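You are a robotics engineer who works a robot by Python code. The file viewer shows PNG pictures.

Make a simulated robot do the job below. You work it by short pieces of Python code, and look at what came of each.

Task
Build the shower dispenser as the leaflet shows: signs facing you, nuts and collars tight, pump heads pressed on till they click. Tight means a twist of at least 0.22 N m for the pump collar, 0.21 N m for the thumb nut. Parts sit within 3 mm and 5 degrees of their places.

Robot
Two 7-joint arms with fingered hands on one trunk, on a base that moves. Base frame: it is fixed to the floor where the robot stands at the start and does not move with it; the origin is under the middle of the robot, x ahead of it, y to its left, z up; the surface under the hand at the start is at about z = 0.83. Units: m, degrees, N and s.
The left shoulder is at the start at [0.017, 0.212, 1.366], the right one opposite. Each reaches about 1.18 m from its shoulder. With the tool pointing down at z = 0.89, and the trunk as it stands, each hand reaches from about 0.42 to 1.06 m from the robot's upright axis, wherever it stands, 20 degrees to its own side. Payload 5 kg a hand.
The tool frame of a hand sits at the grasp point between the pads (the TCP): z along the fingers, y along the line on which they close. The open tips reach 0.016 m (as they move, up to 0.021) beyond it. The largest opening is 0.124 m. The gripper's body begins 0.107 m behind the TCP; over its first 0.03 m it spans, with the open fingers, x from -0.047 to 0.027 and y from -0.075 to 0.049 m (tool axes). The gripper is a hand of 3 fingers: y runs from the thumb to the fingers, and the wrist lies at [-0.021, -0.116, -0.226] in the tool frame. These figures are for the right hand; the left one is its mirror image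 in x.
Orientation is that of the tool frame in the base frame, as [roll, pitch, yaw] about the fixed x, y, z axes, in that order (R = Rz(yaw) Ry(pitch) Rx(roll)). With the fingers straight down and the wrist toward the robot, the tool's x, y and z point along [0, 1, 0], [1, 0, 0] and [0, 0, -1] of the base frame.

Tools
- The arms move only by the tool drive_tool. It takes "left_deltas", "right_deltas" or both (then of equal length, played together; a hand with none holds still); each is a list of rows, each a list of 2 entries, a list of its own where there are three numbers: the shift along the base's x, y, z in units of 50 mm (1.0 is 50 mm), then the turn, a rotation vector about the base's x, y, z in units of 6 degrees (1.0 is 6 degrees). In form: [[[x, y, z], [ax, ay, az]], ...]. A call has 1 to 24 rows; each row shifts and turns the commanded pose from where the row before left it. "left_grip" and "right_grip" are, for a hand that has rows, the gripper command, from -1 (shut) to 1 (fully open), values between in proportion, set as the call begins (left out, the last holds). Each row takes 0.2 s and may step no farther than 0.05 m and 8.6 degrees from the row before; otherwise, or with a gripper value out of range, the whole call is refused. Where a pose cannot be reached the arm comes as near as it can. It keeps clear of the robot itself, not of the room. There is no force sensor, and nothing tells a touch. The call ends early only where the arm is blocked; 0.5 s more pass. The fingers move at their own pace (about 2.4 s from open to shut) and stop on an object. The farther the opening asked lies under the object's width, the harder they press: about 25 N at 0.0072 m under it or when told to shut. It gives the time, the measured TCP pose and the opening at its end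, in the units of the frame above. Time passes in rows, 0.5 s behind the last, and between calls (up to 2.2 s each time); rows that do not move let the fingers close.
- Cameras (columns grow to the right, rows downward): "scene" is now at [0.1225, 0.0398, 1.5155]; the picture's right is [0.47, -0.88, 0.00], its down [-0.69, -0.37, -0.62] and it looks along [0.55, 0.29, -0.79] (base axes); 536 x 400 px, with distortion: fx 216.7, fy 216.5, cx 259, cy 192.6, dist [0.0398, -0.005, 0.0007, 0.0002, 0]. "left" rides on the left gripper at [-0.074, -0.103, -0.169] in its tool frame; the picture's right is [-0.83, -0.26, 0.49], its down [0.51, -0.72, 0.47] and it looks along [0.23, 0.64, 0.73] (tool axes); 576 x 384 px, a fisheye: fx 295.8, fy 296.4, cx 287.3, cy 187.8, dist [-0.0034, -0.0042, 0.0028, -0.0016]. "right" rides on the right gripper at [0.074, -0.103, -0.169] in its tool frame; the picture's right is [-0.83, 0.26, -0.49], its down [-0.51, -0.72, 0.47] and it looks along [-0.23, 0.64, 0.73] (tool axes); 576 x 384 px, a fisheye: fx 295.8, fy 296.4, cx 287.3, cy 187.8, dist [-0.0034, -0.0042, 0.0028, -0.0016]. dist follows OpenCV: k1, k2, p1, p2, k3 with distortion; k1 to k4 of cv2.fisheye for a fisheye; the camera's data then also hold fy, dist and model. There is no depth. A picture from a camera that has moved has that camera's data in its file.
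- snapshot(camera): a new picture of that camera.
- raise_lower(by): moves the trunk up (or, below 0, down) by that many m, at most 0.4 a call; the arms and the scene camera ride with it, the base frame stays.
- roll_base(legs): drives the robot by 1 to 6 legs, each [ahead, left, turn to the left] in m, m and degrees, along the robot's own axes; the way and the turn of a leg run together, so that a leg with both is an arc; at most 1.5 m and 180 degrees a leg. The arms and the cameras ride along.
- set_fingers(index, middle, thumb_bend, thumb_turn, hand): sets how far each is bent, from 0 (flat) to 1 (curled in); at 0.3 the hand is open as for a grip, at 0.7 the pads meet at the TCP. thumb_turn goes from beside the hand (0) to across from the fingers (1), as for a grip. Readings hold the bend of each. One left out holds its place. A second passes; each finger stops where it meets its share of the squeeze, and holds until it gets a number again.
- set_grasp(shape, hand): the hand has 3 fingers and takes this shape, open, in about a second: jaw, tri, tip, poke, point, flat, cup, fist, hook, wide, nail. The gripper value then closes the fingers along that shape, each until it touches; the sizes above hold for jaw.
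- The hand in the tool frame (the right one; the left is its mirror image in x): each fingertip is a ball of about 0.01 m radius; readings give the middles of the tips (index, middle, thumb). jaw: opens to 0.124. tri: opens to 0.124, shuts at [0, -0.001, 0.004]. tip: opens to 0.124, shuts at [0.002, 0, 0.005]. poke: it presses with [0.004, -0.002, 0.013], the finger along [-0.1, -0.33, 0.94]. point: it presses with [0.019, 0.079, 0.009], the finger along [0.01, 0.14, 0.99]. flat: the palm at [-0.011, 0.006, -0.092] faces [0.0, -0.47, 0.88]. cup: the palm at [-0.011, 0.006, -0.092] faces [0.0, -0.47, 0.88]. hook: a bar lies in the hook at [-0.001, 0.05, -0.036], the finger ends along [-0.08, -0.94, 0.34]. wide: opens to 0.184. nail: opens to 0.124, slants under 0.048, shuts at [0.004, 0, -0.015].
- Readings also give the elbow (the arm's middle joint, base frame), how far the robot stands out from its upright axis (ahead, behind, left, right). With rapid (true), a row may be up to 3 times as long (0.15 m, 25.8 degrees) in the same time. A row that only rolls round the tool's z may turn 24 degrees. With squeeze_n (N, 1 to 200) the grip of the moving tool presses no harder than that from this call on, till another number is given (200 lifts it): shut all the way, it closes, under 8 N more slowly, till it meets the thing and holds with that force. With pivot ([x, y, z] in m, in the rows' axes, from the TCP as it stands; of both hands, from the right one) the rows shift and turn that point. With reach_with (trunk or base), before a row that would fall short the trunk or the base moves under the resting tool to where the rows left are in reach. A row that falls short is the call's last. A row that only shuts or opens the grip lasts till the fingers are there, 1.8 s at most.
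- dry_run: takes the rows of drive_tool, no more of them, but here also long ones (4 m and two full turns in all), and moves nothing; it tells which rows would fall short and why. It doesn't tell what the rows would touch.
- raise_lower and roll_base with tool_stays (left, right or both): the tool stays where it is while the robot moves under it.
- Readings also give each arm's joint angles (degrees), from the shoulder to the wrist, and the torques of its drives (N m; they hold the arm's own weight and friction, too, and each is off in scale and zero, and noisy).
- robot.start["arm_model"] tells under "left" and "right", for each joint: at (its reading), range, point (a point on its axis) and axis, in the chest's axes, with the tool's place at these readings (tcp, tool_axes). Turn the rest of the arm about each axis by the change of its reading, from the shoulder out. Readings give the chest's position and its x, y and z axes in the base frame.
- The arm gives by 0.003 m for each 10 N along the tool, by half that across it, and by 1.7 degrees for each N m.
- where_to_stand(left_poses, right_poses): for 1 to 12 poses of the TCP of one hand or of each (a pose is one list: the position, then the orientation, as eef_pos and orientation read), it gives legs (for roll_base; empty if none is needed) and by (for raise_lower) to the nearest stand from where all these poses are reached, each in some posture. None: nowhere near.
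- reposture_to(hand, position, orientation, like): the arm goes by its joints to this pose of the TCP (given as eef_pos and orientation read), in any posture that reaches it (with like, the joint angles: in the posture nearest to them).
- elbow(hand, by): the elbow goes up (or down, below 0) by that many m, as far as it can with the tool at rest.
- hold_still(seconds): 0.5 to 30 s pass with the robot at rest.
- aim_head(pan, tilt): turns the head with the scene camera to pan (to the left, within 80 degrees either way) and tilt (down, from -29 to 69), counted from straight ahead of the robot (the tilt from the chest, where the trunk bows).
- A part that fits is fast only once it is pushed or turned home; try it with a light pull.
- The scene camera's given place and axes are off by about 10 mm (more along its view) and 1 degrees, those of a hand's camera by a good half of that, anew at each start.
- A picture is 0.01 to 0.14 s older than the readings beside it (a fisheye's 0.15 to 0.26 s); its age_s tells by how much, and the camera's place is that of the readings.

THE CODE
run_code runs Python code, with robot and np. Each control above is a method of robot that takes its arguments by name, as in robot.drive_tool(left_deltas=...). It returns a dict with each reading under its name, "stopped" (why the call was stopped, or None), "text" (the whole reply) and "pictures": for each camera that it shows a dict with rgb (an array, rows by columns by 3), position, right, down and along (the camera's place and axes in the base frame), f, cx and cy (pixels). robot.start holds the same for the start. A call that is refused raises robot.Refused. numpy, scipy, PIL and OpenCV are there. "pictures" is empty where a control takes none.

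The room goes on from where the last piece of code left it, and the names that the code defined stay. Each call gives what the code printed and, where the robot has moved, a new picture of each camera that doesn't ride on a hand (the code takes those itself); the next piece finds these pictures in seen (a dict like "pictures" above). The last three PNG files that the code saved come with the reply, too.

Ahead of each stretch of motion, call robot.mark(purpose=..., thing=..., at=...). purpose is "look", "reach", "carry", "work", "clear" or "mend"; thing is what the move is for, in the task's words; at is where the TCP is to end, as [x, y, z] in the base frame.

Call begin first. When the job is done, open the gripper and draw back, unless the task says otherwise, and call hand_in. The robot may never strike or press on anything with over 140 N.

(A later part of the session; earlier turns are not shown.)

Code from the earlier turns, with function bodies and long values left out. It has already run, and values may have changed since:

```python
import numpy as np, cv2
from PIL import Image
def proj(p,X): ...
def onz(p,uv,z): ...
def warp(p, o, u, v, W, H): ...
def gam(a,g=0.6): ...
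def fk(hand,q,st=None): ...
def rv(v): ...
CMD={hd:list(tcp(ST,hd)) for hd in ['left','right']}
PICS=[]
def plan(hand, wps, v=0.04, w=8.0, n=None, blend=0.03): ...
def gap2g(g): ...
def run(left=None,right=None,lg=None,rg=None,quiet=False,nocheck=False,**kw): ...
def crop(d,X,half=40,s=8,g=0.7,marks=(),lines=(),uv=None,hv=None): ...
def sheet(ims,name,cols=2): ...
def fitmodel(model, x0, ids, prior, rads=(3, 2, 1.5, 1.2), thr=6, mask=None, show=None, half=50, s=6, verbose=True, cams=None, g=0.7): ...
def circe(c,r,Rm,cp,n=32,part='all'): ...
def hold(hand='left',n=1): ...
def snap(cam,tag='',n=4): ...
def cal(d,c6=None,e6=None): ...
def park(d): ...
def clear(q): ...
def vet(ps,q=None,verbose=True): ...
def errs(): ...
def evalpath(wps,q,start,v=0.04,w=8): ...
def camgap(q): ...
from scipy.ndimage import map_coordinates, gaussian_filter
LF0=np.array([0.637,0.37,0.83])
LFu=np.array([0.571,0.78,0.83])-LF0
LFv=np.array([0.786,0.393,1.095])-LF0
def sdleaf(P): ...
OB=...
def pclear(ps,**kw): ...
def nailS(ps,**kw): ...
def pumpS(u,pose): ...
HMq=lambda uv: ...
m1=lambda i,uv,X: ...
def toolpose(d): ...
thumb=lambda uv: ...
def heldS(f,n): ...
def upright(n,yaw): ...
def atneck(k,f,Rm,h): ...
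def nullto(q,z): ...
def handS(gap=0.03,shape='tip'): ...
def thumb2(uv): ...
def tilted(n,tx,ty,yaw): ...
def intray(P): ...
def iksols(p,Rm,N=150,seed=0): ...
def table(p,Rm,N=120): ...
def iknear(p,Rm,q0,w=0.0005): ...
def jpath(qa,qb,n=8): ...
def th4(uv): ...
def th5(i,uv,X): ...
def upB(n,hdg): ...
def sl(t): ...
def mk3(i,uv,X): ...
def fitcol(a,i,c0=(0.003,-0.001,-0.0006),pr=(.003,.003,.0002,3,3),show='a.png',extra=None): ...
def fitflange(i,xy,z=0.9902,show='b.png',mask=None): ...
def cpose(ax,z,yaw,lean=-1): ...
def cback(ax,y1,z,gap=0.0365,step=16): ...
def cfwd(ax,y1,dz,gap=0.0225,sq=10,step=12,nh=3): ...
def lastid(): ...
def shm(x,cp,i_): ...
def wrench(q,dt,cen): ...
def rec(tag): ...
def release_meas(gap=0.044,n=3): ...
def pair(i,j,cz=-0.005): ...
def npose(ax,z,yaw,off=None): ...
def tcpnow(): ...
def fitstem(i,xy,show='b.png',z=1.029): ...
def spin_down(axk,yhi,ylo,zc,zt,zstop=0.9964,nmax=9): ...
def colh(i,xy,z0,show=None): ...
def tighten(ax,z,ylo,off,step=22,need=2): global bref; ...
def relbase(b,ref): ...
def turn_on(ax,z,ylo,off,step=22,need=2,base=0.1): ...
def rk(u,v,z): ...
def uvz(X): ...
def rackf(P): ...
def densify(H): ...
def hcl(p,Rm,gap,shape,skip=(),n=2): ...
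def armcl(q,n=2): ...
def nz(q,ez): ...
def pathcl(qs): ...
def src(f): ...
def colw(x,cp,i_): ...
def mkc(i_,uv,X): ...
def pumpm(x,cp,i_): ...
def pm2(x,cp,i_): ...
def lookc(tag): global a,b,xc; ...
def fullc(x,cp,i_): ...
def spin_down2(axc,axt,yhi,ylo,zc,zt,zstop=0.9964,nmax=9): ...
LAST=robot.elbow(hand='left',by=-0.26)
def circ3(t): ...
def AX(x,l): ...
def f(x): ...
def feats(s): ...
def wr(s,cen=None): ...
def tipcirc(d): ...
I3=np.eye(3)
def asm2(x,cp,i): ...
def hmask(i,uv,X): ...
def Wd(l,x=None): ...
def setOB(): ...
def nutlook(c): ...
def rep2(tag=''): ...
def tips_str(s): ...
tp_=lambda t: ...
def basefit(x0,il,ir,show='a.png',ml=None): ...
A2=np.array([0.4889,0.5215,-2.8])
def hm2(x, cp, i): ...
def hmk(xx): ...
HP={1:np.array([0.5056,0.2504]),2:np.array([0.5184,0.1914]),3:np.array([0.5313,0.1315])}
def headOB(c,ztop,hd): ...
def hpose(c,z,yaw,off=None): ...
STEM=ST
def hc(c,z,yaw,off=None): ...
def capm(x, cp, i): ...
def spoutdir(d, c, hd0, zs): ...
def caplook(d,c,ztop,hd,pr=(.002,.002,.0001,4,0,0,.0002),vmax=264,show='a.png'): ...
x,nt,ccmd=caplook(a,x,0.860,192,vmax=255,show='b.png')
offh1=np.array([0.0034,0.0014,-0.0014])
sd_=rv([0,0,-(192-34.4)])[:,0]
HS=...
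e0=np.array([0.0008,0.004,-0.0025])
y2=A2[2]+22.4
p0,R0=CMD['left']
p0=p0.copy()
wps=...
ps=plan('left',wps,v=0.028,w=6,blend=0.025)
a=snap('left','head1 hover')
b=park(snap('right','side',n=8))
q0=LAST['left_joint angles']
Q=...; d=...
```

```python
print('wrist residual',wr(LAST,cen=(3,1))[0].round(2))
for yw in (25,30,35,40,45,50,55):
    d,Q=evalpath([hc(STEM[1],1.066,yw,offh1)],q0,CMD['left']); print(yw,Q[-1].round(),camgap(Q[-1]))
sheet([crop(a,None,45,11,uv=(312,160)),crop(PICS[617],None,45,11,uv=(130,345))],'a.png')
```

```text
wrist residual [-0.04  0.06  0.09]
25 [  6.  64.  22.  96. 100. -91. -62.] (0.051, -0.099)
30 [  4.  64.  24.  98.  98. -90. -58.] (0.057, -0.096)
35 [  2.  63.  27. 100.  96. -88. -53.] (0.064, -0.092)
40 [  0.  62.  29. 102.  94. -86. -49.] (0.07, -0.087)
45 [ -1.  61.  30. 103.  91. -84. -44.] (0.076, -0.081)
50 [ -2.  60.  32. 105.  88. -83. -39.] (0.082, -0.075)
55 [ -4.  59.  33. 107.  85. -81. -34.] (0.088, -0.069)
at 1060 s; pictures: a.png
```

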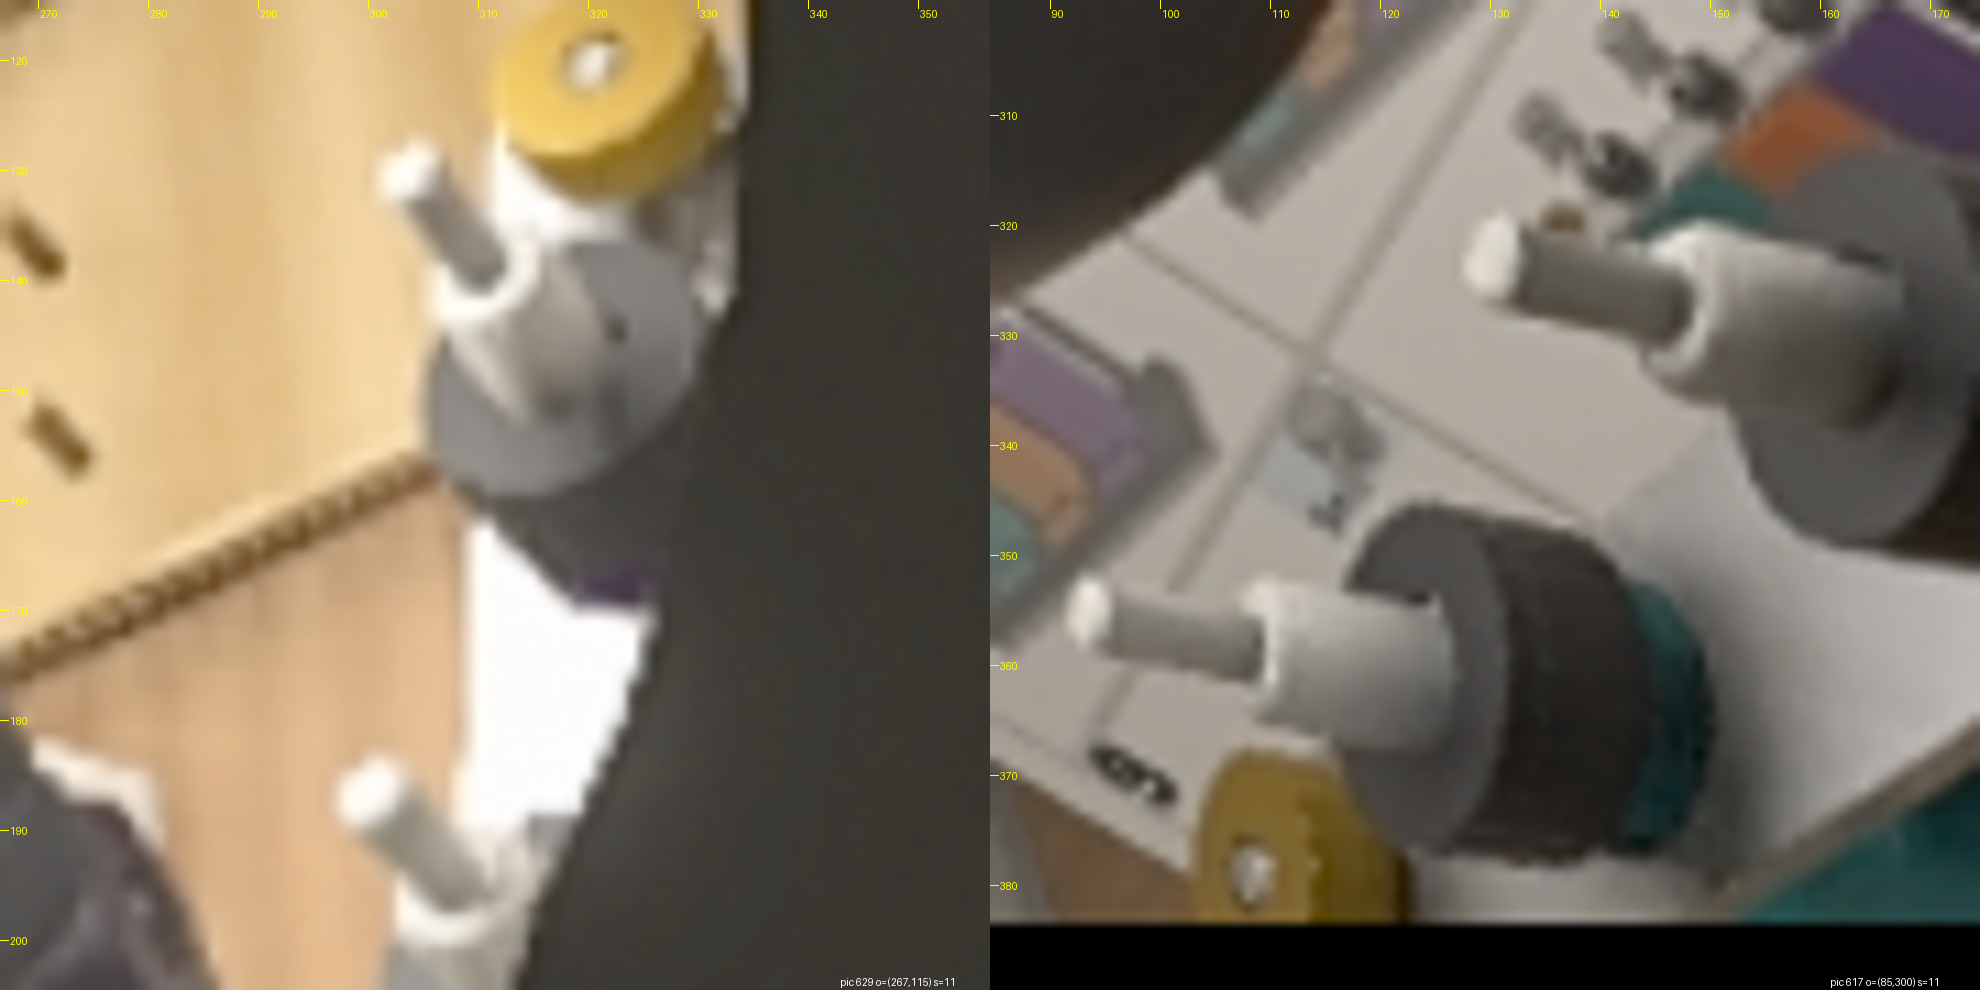

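```python
def discfit(i,uv,z,r):
    X=onz(cal(PICS[i]),uv,z)
    return fitmodel(lambda x,cp,i_:[circe(np.r_[x,z],r,I3,cp,24)],X[:2],[i],[.001,.001],rads=(1.2,1),thr=3,verbose=False)
V={583:{'nR':(330.6,268.9),'R':(248.9,300.6),'M':(185.6,350),'L':(139.5,381.8)},
   617:{'nR':(274.5,247),'M':(130.3,322.8),'L':(93.6,355.1),'nL':(108.2,378.7)},
   580:{'nR':(306.8,242.8),'M':(147.7,329.7),'L':(105.3,364.8)},
   629:{'nR':(320.3,120.0),'R':(304.0,130.4),'M':(300.3,186.7)}}
PW={}
for i,D in V.items():
    P={k:discfit(i,uv,0.987 if k[0]=='n' else 1.029,0.0028 if k[0]=='n' else 0.0034) for k,uv in D.items()}; PW[i]=P
    u=P['M']-P['nR']; an=np.degrees(np.arctan2(-u[0],u[1])); Rz=rv([0,0,an])[:2,:2]
    print(i,'yaw %.2f'%an,{k:((v-P['M'])@Rz*1000).round(1).tolist() for k,v in P.items()},P['M'].round(4))
def capin(d,g0,vmax=252,umax=400,show='b.png',pr=(.002,.002,.0003)):
    tp,Rt=toolpose(d)
    def m(x,cp,i): return [circe(tp+Rt@np.array(x[:3]),0.0117,I3,cp,48)]
    x=fitmodel(m,g0,[d['id']],pr,mask=lambda i,uv,X:(uv[:,1]<vmax)&(uv[:,0]>255.5)&(uv[:,0]<umax),rads=(2,1.5,1),thr=3,show=show,half=26,s=14,verbose=False)
    return x,tp+Rt@x
print(capin(PICS[627],offh1,show=None)); ct,cw=capin(a,offh1); print(ct,cw)
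g=b['rgb'].astype(float).mean(2); print('  ',' '.join('%3d'%t for t in range(31,43)))
for v in range(21,42): print(v,' '.join('%3d'%t for t in g[v,31:43]))
```

```text
583 yaw -8.64 {'nR': [0.0, -124.2], 'R': [-0.1, -71.0], 'M': [0.0, 0.0], 'L': [0.4, 71.4]} [0.4834 0.4992]
617 yaw -8.88 {'nR': [0.0, -124.8], 'M': [0.0, 0.0], 'L': [1.7, 72.2], 'nL': [0.9, 123.3]} [0.4819 0.4958]
580 yaw -8.58 {'nR': [0.0, -125.0], 'M': [0.0, 0.0], 'L': [1.4, 71.9]} [0.4833 0.5004]
629 yaw -2.14 {'nR': [-0.0, -124.3], 'R': [0.0, -71.5], 'M': [0.0, 0.0]} [0.4885 0.5228]
(array([ 0.0032,  0.0016, -0.0015]), array([0.5063, 0.2497, 0.8601]))
[ 0.0038  0.0008 -0.0014] [0.4929 0.5954 1.0661]
    31  32  33  34  35  36  37  38  39  40  41  42
21  50  24  30  42  46  34  28  33  43 103 126  89
22  17  11  14  42  74  47  46  44  59 115 128 121
23  22  20  57 124  68  57  79  67  68 125 128 128
24  48  45 110 129  72  56  80  70  90 133 128 126
25 122 121 125 125  79  69 100 104 125 128 127 127
26 119 120 122 122 116 125 129 127 127 127 127 126
27 118 119 120 120 123 124 126 126 127 127 127 126
28 118 119 119 120 123 124 125 126 127 128 128 128
29 118 119 118 120 122 121 124 123 126 128 128 128
30 119 118 118 120 120 108 143 160 129 127 128 128
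31 118 118 119 120 121 113 139 141 126 126 128 129
32 119 119 119 120 119 110 150 138 126 126 128 130
33 119 119 120 120 119 110 140 132 125 127 128 130
34 119 118 119 120 120 107 132 150 126 127 130 135
35 119 119 120 119 118  97 124 159 140 128 129 129
36 119 118 119 121 129 129 168 192 160 129 128 112
37 119 120 120 117 109 138 159 168 156 128 127 112
38 119 120 120 118 108 125 154 156 150 126 127 109
39 120 120 119 119 105 114 142 149 159 128 128 106
40 120 120 119 119  98 104 133 141 162 131 131 100
41 120 121 121 121  96  97 123 113 118  56  51  32
at 1060 s; pictures: b.png
```

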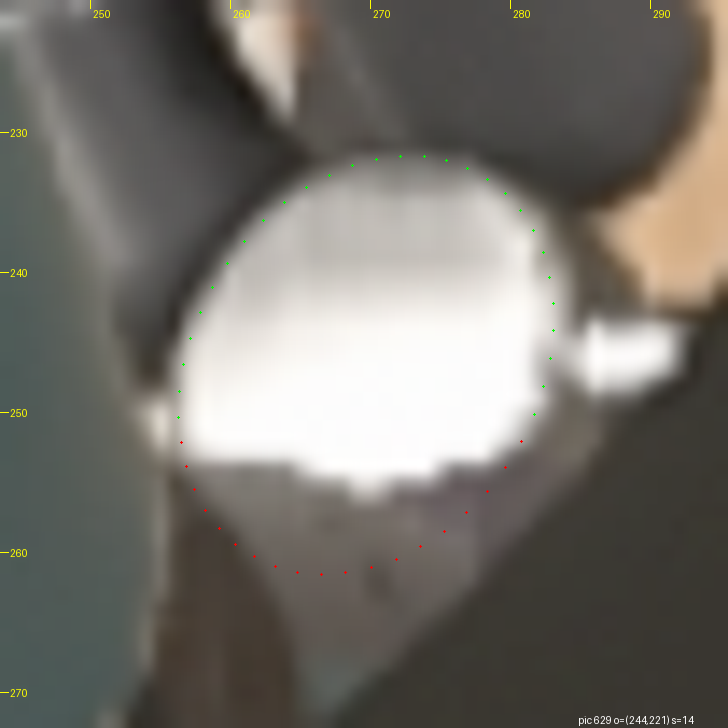

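```python
p0,R0=CMD['left']; p0=p0.copy(); bref=b
pA=p0+[-0.0003,-0.0006,-0.009]; pB=p0+[-0.0003,-0.0006,-0.019]
ps=plan('left',[(pA,R0)],v=0.005,blend=0.002)+[(pA+(pB-pA)*t,R0) for t in (0.3,0.55,0.8,1)]
run(left=ps+[ps[-1]]*2)
def hlook(tag,k,g0=None,**kw):
    global a,b,ct,cw
    a=snap('left',tag); b=park(snap('right','side',n=8))
    ct,cw=capin(a,ct if g0 is None else g0,show=True,**kw); im1=fitmodel.ims[0]
    print(tag,'cap in tool',ct.round(4),'world',cw.round(4),'tq',LAST['left_joint torques'],'res',wr(LAST,cen=(3,1))[0].round(2),'base',relbase(b,bref['id']),(np.array(LAST['left_fingertips'])*1000).round(1).tolist())
    sheet([im1,crop(b,np.r_[STEM[k],1.03],18,20)],'a.png')
hlook('head1 on stem',1)
```

```text
left t 1061.6 pos [0.4892 0.5943 1.0468] err mm [ 1.5  5.3 -1.3] ori [179.1, -0.2, 19.7] err [ 0.16 -0.15  0.1 ] gap 0.0175 elbow [0.0419, 0.6475, 1.1706]
pic 631 left head1 on stem
pic 632 right side
head1 on stem cap in tool [ 0.0036  0.0008 -0.0014] world [0.4924 0.5947 1.0483] tq [15.31, 34.17, 14.29, 6.7, 1.43, 0.45, 0.25] res [0.18 0.28 0.05] base [0.14 0.07] [[-8.9, 17.0, 4.8], [16.1, 18.5, 4.0], [-0.2, -18.7, 2.8]]
at 1062 s; pictures: scene, a.png
```

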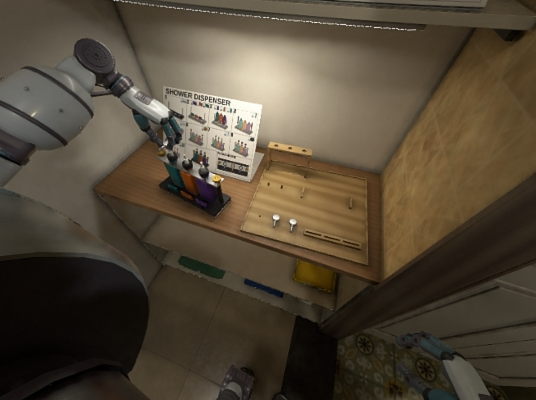

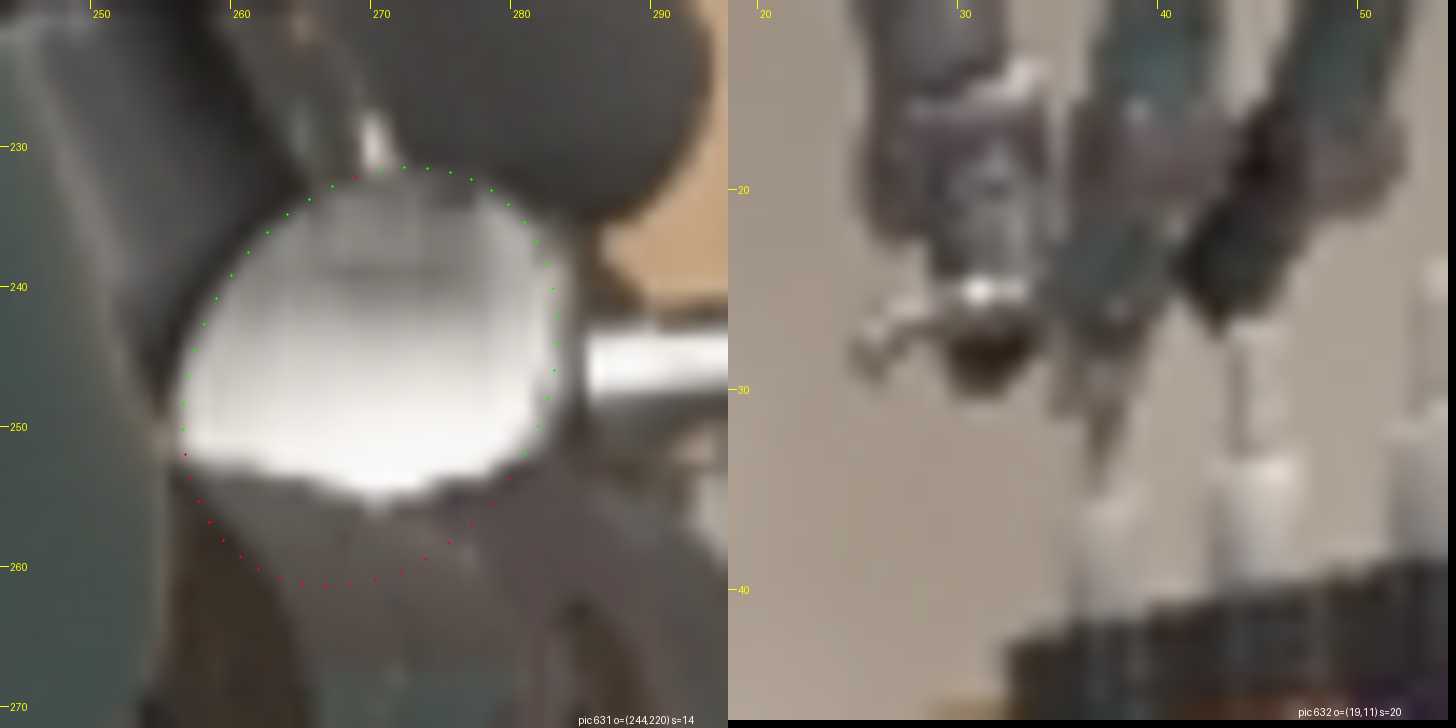

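```python
def fz(s,ref):
    q=np.array(s['left_joint angles']); p,Rm,P_,A_=fk('left',q,s); c=p+Rm@[0.0035,0.001,0.005]
    dt=np.array(s['left_joint torques'])-np.array(ref['left_joint torques'])
    Jt=np.array([np.r_[np.cross(A_[k],c-P_[k]),A_[k]] for k in range(7)]); sd=np.array([1.2,1.2,0.8,0.6,0.12,0.12,0.05]); pr=np.array([10,10,60,0.08,0.08,0.05])
    w=np.linalg.lstsq(np.vstack([Jt/sd[:,None],np.diag(1/pr)]),np.r_[dt/sd,np.zeros(6)],rcond=None)[0]; return w[:3].round(1)
free1=dict(PICS[629]['st']); print(fz(LAST,free1))
im0=crop(a,None,40,10,uv=(290,245),lines=[[cw-[0,0,0.0048],cw-[0,0,0.0048]+0.035*rv([0,0,177.4])[:,0]]],hv=25)
im1=crop(PICS[627],None,40,10,uv=(290,245),lines=[[np.r_[0.5063,0.2497,0.8552],np.r_[0.5063,0.2497,0.8552]+0.035*rv([0,0,192.3])[:,0]]],hv=25)
sheet([im0,im1],'b.png')
p0=CMD['left'][0].copy()
run(left=[(p0+[0,0,-0.002*k],R0) for k in (1,2,3,3,3)])
hlook('head1 deeper',1); print(fz(LAST,free1))
```

```text
[ 1.2 -3.  -3.4]
left t 1062.7 pos [0.488  0.593  1.0436] err mm [0.3 4.  1.5] ori [179.1, -0.3, 19.7] err [ 0.2  -0.25  0.1 ] gap 0.0178 elbow [0.0416, 0.6454, 1.1662]
pic 633 left head1 deeper
pic 634 right side
head1 deeper cap in tool [ 0.0036  0.001  -0.0015] world [0.4927 0.5939 1.0451] tq [11.97, 31.06, 11.48, 5.82, 1.0, 0.43, 0.16] res [-0.25  0.26 -0.04] base [-0.17  0.  ] [[-9.4, 15.7, 4.8], [15.6, 16.5, 4.2], [-0.2, -18.7, 2.8]]
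[  1.9  -4.3 -10. ]
at 1063 s; pictures: scene, b.png, a.png
```

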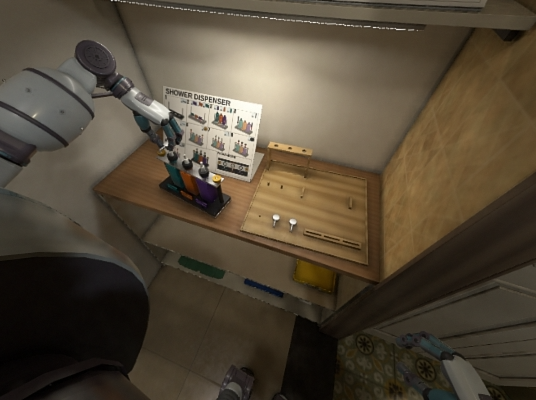

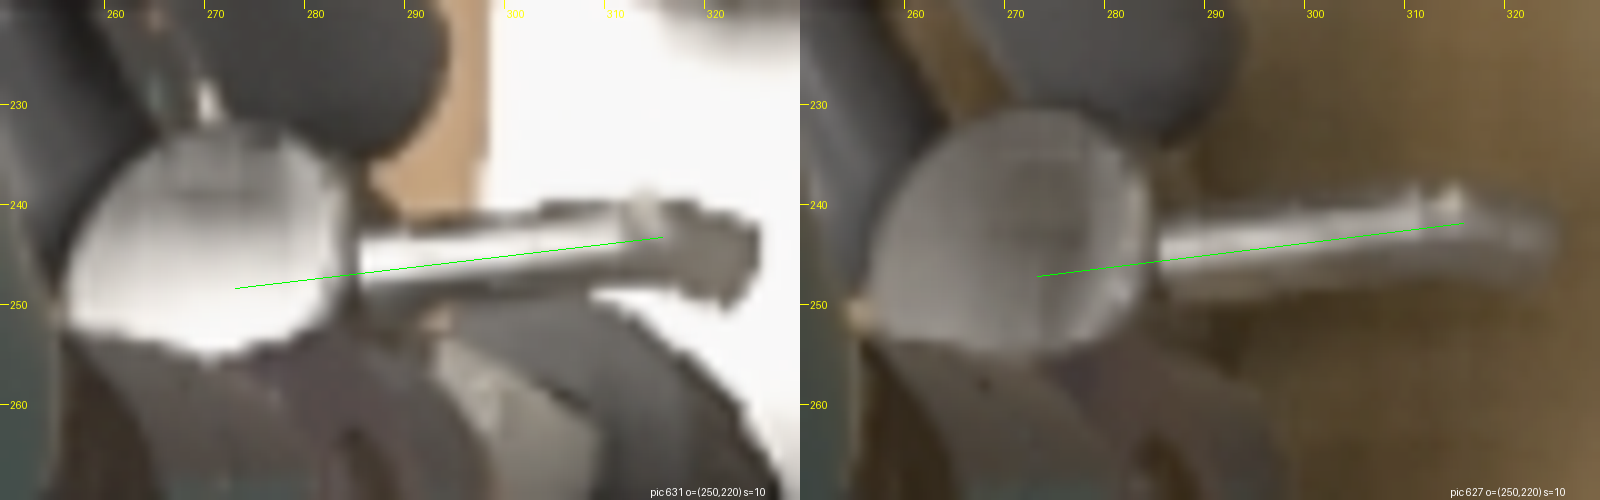

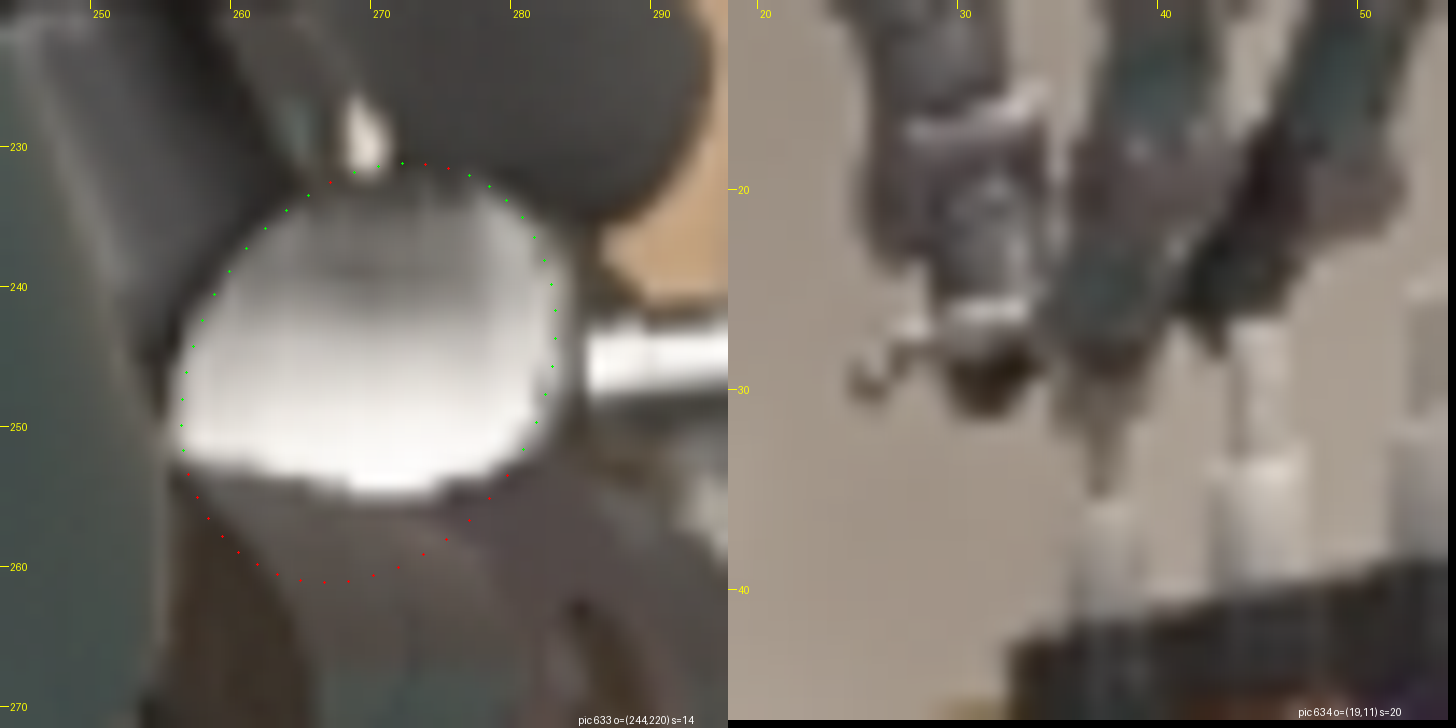

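```python
robot.mark(purpose='work',thing='pump head',at=hpose(STEM[1],1.036,y2,offh1)[0].round(4).tolist())
run(left=hold('left',2),lg=gap2g(0.008),squeeze_n=200,quiet=True)
for k in range(3):
    p0=CMD['left'][0].copy()
    run(left=[(p0+[0,0,-0.0015],R0),(p0+[0,0,-0.003],R0),(p0+[0,0,-0.003],R0)],quiet=True)
    hlook('press',1); F=fz(LAST,free1); print('   cmd z %.4f'%CMD['left'][0][2],'err',errs()[0],'F',F,'gap',LAST['left_finger_gap'])
    if F[2]<-32 or ct[2]<-0.0035: break
```

```text
pic 635 left press
pic 636 right side
press cap in tool [ 0.0042  0.0007 -0.0015] world [0.4926 0.5946 1.0411] tq [14.02, 31.37, 11.92, 5.85, 1.17, 0.45, 0.11] res [-0.09  0.29 -0.09] base [-0.12  0.05] [[-8.3, 16.0, 3.8], [15.2, 17.8, 3.4], [-0.4, -17.9, 3.1]]
   cmd z 1.0391 err [1.2 4.4 0.6] F [ 1.9 -4.1 -8.4] gap 0.0167
pic 637 left press
pic 638 right side
press cap in tool [ 0.0044  0.0011 -0.0015] world [0.4928 0.5945 1.0405] tq [11.53, 29.56, 9.66, 5.41, 0.66, 0.24, 0.2] res [-0.6   0.08 -0.  ] base [0.16 0.13] [[-8.3, 16.0, 3.8], [15.2, 17.8, 3.4], [-0.4, -17.9, 3.1]]
   cmd z 1.0361 err [0.8 4.7 3.4] F [  1.6  -4.5 -13.1] gap 0.0168
pic 639 left press
pic 640 right side
press cap in tool [ 0.0046  0.0011 -0.0015] world [0.4929 0.5943 1.0401] tq [9.0, 27.92, 7.77, 5.18, 0.48, 0.12, 0.19] res [-0.77 -0.04 -0.01] base [-0.06  0.33] [[-8.3, 16.0, 3.8], [15.2, 17.8, 3.4], [-0.4, -17.9, 3.1]]
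   cmd z 1.0331 err [0.7 4.5 6. ] F [  1.5  -5.7 -17. ] gap 0.017
at 1065 s; pictures: scene, a.png
```

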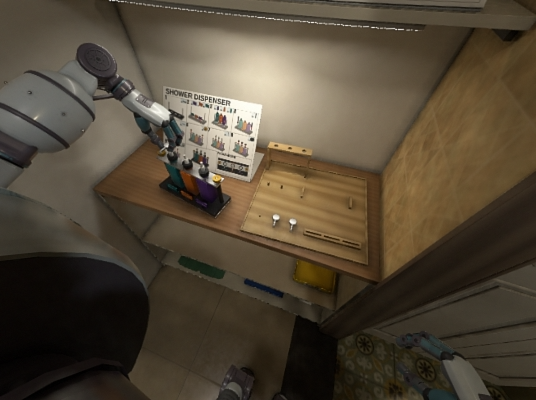

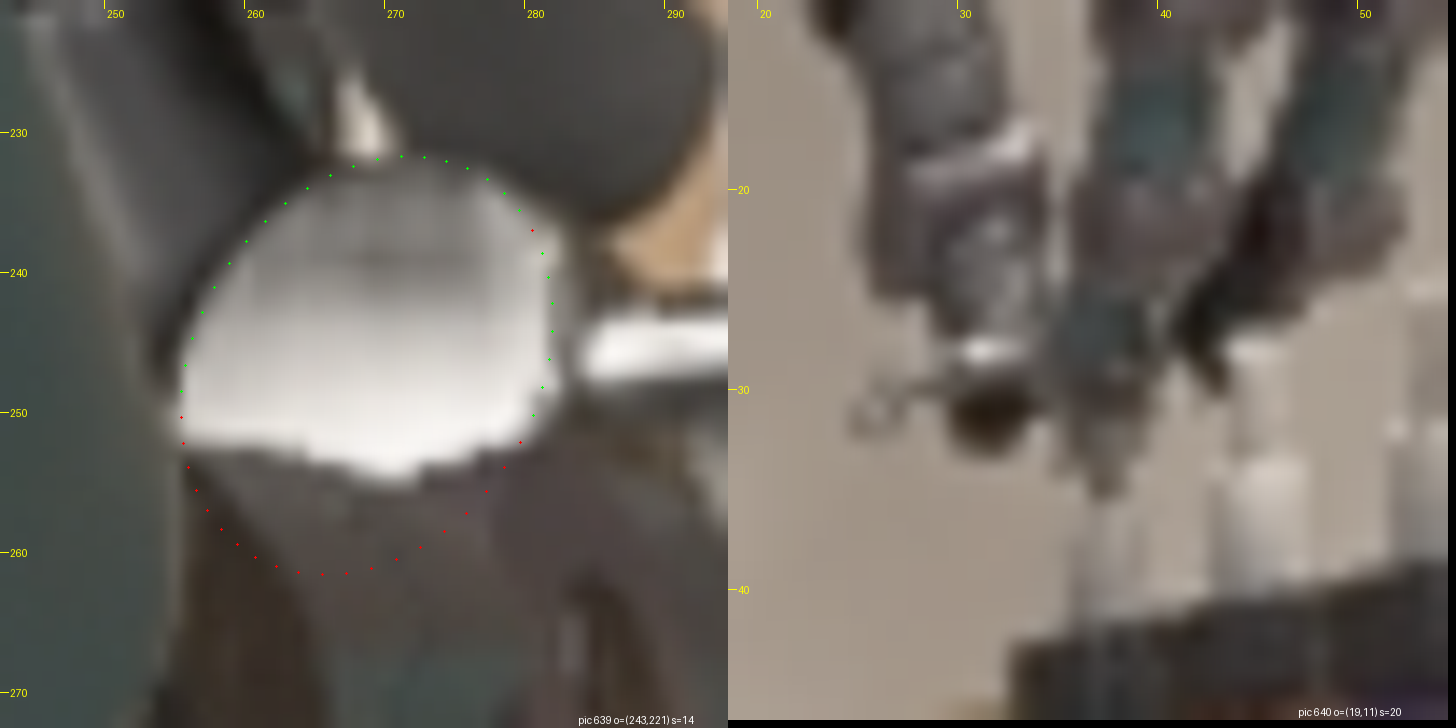

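```python
p0=CMD['left'][0].copy()
run(left=[(p0+[0,0,-0.0025],R0),(p0+[0,0,-0.005],R0),(p0+[0,0,-0.005],R0)],quiet=True)
hlook('press',1); F=fz(LAST,free1); print('   cmd z %.4f'%CMD['left'][0][2],'err',errs()[0],'F',F,'gap',LAST['left_finger_gap'])
if cw[2]>1.0385:
    zc_=1.0391+0.0022+0.0008+0.0045
    ps=plan('left',[(np.r_[p0[:2],zc_],R0)],v=0.005,blend=0.002)
    run(left=ps+[ps[-1]]*2,quiet=True)
    hlook('pull',1); F=fz(LAST,free1); print('   cmd z %.4f'%CMD['left'][0][2],'err',errs()[0],'F',F,'gap',LAST['left_finger_gap'])
```

```text
pic 641 left press
pic 642 right side
press cap in tool [ 0.0046  0.0012 -0.0015] world [0.4933 0.5945 1.0397] tq [5.83, 24.54, 4.16, 3.34, -0.42, 0.13, -0.05] res [-1.67 -0.04 -0.25] base [-0.21 -0.02] [[-8.1, 15.3, 4.4], [15.2, 17.8, 3.4], [0.2, -18.5, 3.1]]
   cmd z 1.0281 err [ 0.4  4.4 11.1] F [  2.7  -5.8 -25.4] gap 0.0174
pic 643 left pull
pic 644 right side
pull cap in tool [ 0.0048 -0.0004 -0.0014] world [0.4936 0.5963 1.0432] tq [21.03, 37.77, 18.91, 7.53, 2.35, 0.68, 0.23] res [1.09 0.52 0.03] base [-0.03 -0.06] [[-8.0, 15.8, 3.8], [14.9, 16.9, 5.3], [-0.1, -17.8, 2.4]]
   cmd z 1.0466 err [ 1.4  5.6 -4.8] F [ 1.  -1.5  6.7] gap 0.0159
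at 1068 s; pictures: scene, a.png
```

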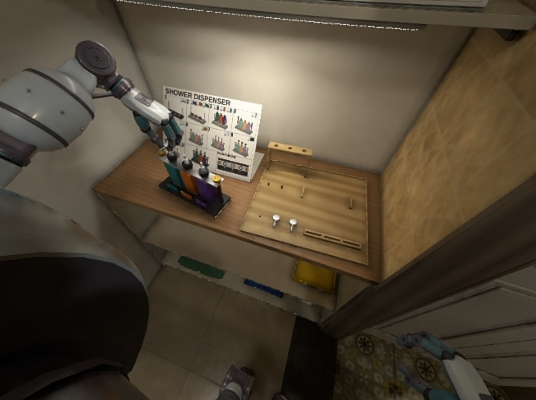

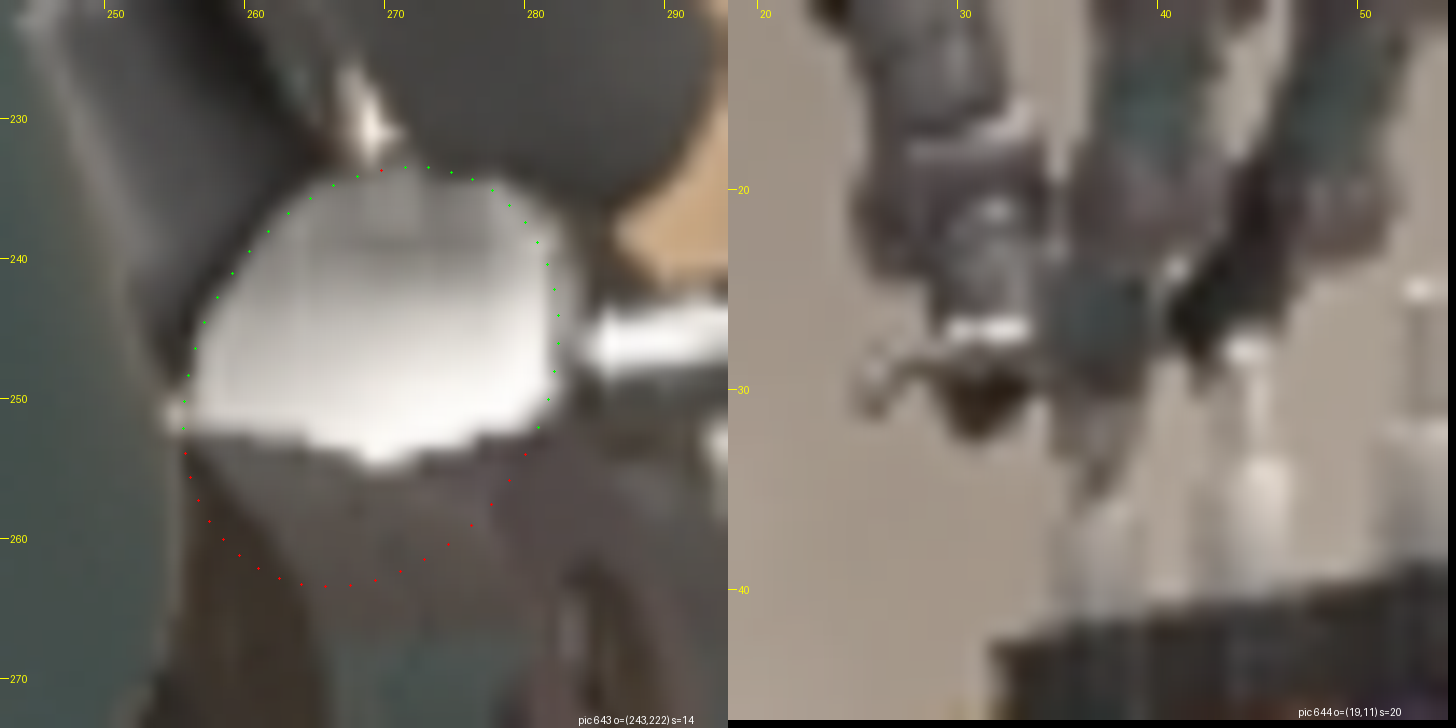

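```python
robot.mark(purpose='clear',thing='pump head',at=hpose(STEM[1],1.075,y2,offh1)[0].round(4).tolist())
p0=CMD['left'][0].copy()
run(left=[(p0+[0,0,-0.003],R0),(p0+[0,0,-0.0045],R0)],quiet=True)
run(left=hold('left',4),lg=gap2g(0.036))
a=snap('left','head1 on'); b=park(snap('right','side',n=8))
tp,Rt=toolpose(a)
x=fitmodel(capm,np.r_[0.4925,0.5945,1.040,177.4,0,0,0.0117],[a['id']],(.0007,.0007,.002,4,0,0,.0001),mask=lambda i,uv,X:(uv[:,1]<262)&(uv[:,0]>257),rads=(2.5,1.5,1),thr=2.5,show=True,half=(45,32),s=10)
sheet([fitmodel.ims[0],crop(b,np.r_[STEM[1],1.03],16,20)],'a.png')
OB['headL']=headOB(STEM[1]+[0,0.001],1.0405,177.4)
```

```text
left t 1070.5 pos [0.4896 0.593  1.039 ] err mm [ 1.9  4.  -3.1] ori [179.0, -0.1, 19.7] err [ 0.03 -0.09  0.1 ] gap 0.0379 elbow [0.0424, 0.6457, 1.1622]
pic 645 left head1 on
pic 646 right side
fit [  0.4926   0.5947   1.0386 178.6036   0.       0.       0.0116] 
 sd [0.0006 0.0004 0.0009 0.4731 0.     0.     0.0001] n [45] med px 0.28
at 1071 s; pictures: scene, a.png
```

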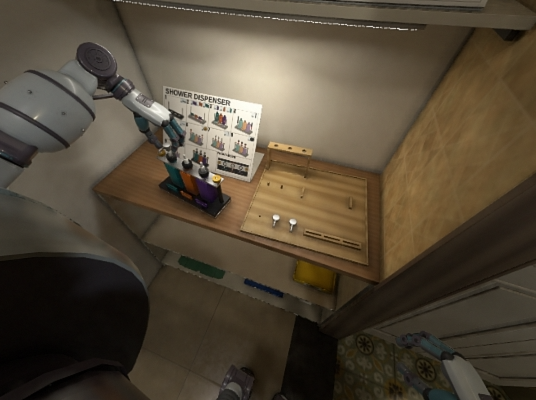

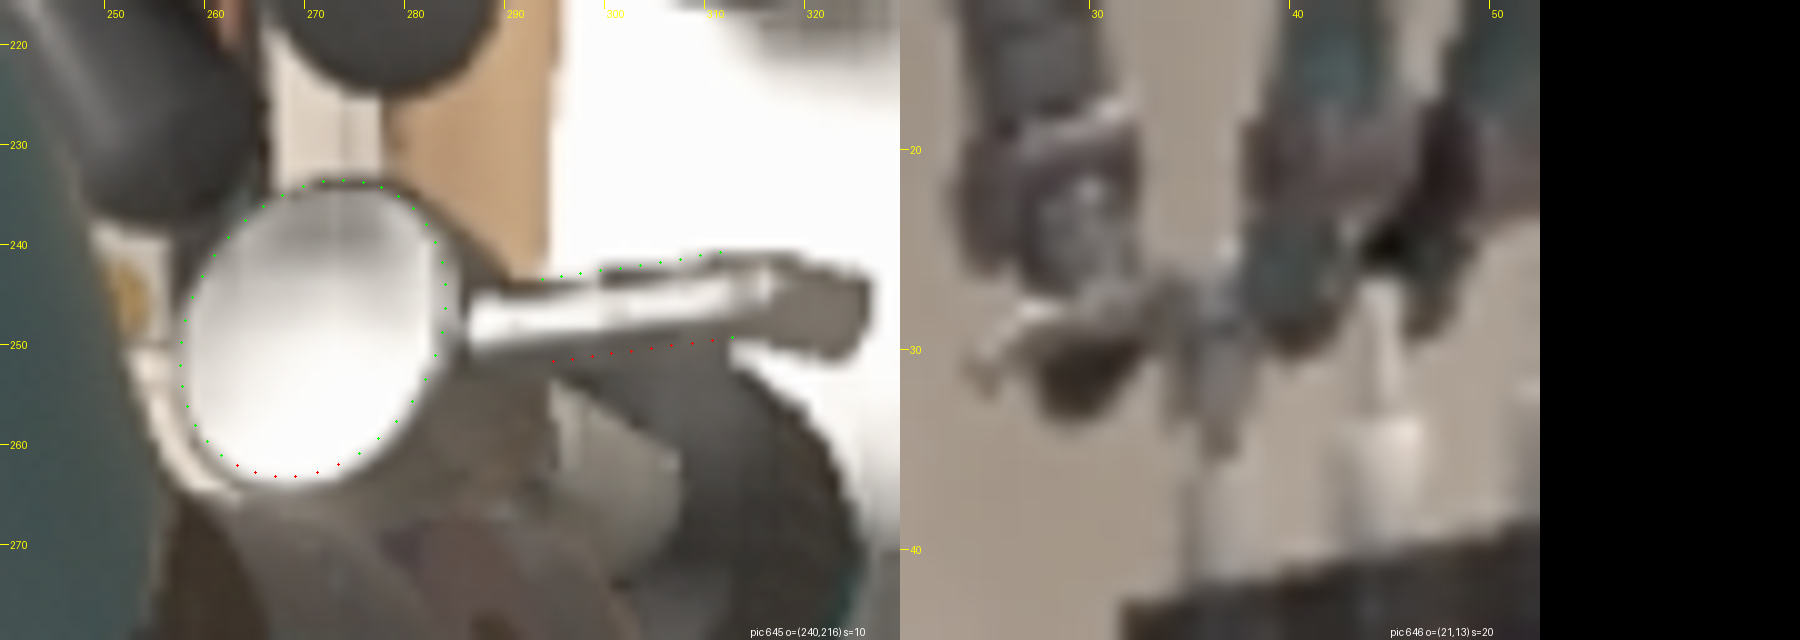

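```python
print(LF0,LFu,LFv)
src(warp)
def leafview(i,s0,s1,t0,t1,W=900):
    d=PICS[i]; c=cal(d); H=int(W*(t1-t0)*np.linalg.norm(LFv)/((s1-s0)*np.linalg.norm(LFu)))
    S,T=np.meshgrid(np.linspace(s0,s1,W),np.linspace(t0,t1,H)); P=LF0+S[...,None]*LFu+T[...,None]*LFv
    uv=proj(c,P.reshape(-1,3)).reshape(H,W,2).astype(np.float32)
    return Image.fromarray(gam(cv2.remap(d['rgb'],uv[...,0],uv[...,1],cv2.INTER_CUBIC),0.8))
sheet([leafview(i,0,1,0,1) for i in (583,617,505,510)],'a.png')
```

```text
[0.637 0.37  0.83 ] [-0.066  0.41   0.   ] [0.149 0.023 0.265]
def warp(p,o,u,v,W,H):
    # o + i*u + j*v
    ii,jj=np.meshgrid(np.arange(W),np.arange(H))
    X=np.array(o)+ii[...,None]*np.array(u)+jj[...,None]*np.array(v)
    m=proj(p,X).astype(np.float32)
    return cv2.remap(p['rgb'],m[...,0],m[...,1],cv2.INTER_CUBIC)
at 1071 s; pictures: a.png
```

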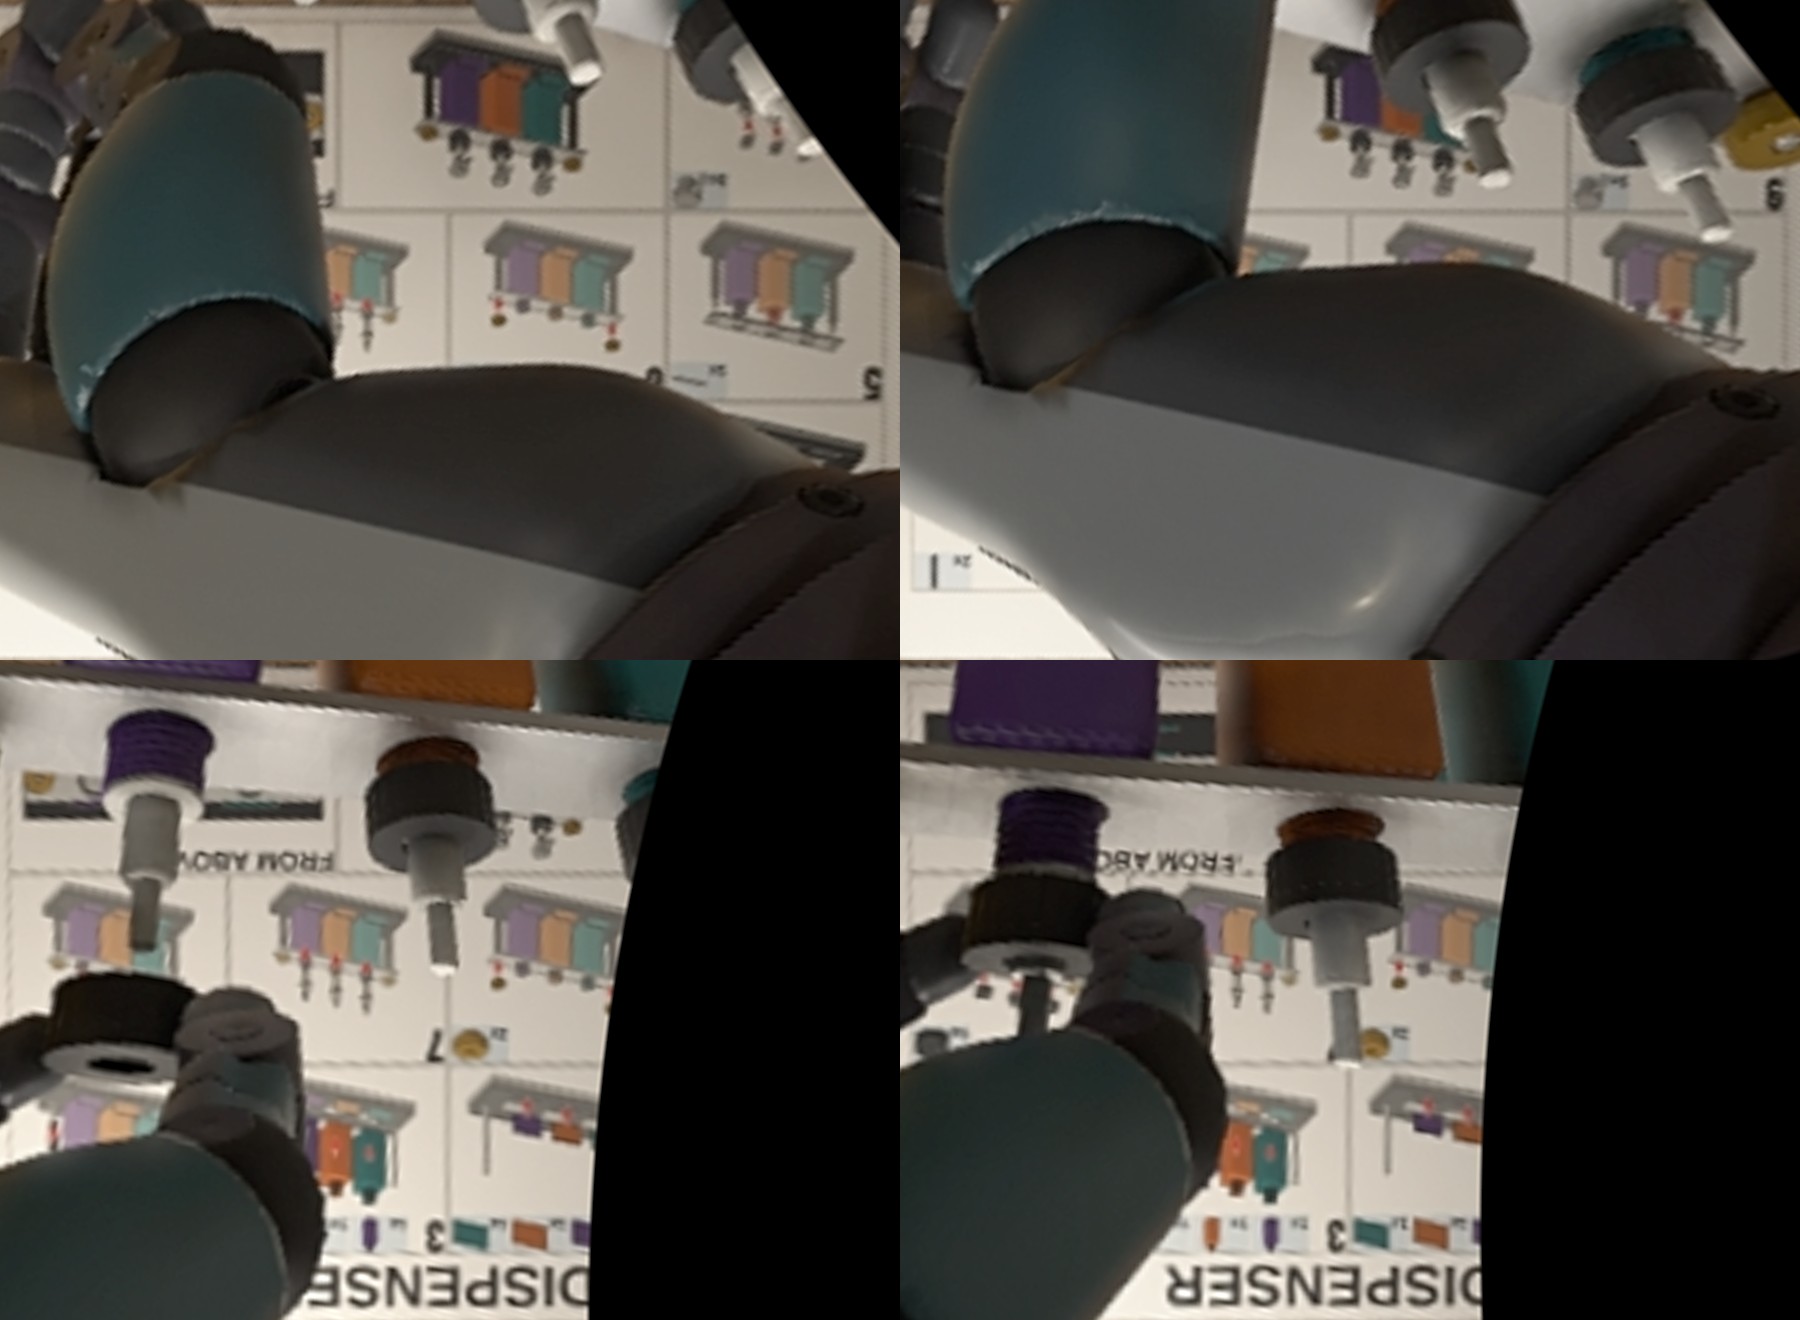

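```python
cand=[]
ref=np.array(leafview(583,0.70,0.42,0.32,0.03,W=60)).astype(float)
for i,d in (PICS.items() if isinstance(PICS,dict) else enumerate(PICS)):
    try:
        c=cal(d); P=np.array([LF0+s_*LFu+t_*LFv for s_,t_ in ((0.42,0.03),(0.7,0.03),(0.7,0.32),(0.42,0.32))]); uv=proj(c,P)
        if ((P-c['position'])@c['along']).min()<0.02 or uv.min()<0 or uv[:,0].max()>575 or uv[:,1].max()>383: continue
        ar=cv2.contourArea(uv.astype(np.float32)); v=np.array(leafview(i,0.70,0.42,0.32,0.03,W=60)).astype(float)
        cc=np.corrcoef(gaussian_filter(v.mean(2),1).ravel(),gaussian_filter(ref.mean(2),1).ravel())[0,1]
        if cc>0.6: cand.append((ar,i,round(cc,2)))
    except Exception as e: pass
cand.sort(reverse=True); print(cand[:14])
sheet([leafview(i,0.70,0.42,0.32,0.03,W=640) for _,i,_c in cand[:9]],'a.png',cols=3)
```

```text
[(9587.460604738793, 249, np.float64(0.88)), (9587.460604738793, 248, np.float64(0.88)), (7223.827937402297, 306, np.float64(0.87)), (7220.719192656456, 310, np.float64(0.83)), (7194.50616103108, 314, np.float64(0.88)), (7188.645446831128, 304, np.float64(0.85)), (7185.701719583478, 308, np.float64(0.83)), (7177.918800579384, 312, np.float64(0.84)), (7176.8232673071325, 302, np.float64(0.86)), (7176.438597072847, 300, np.float64(0.81)), (7168.288571829442, 316, np.float64(0.85)), (7141.309379800223, 296, np.float64(0.85)), (7130.867849420756, 298, np.float64(0.86)), (6951.118219153024, 100, np.float64(0.81))]
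at 1071 s; pictures: a.png
```

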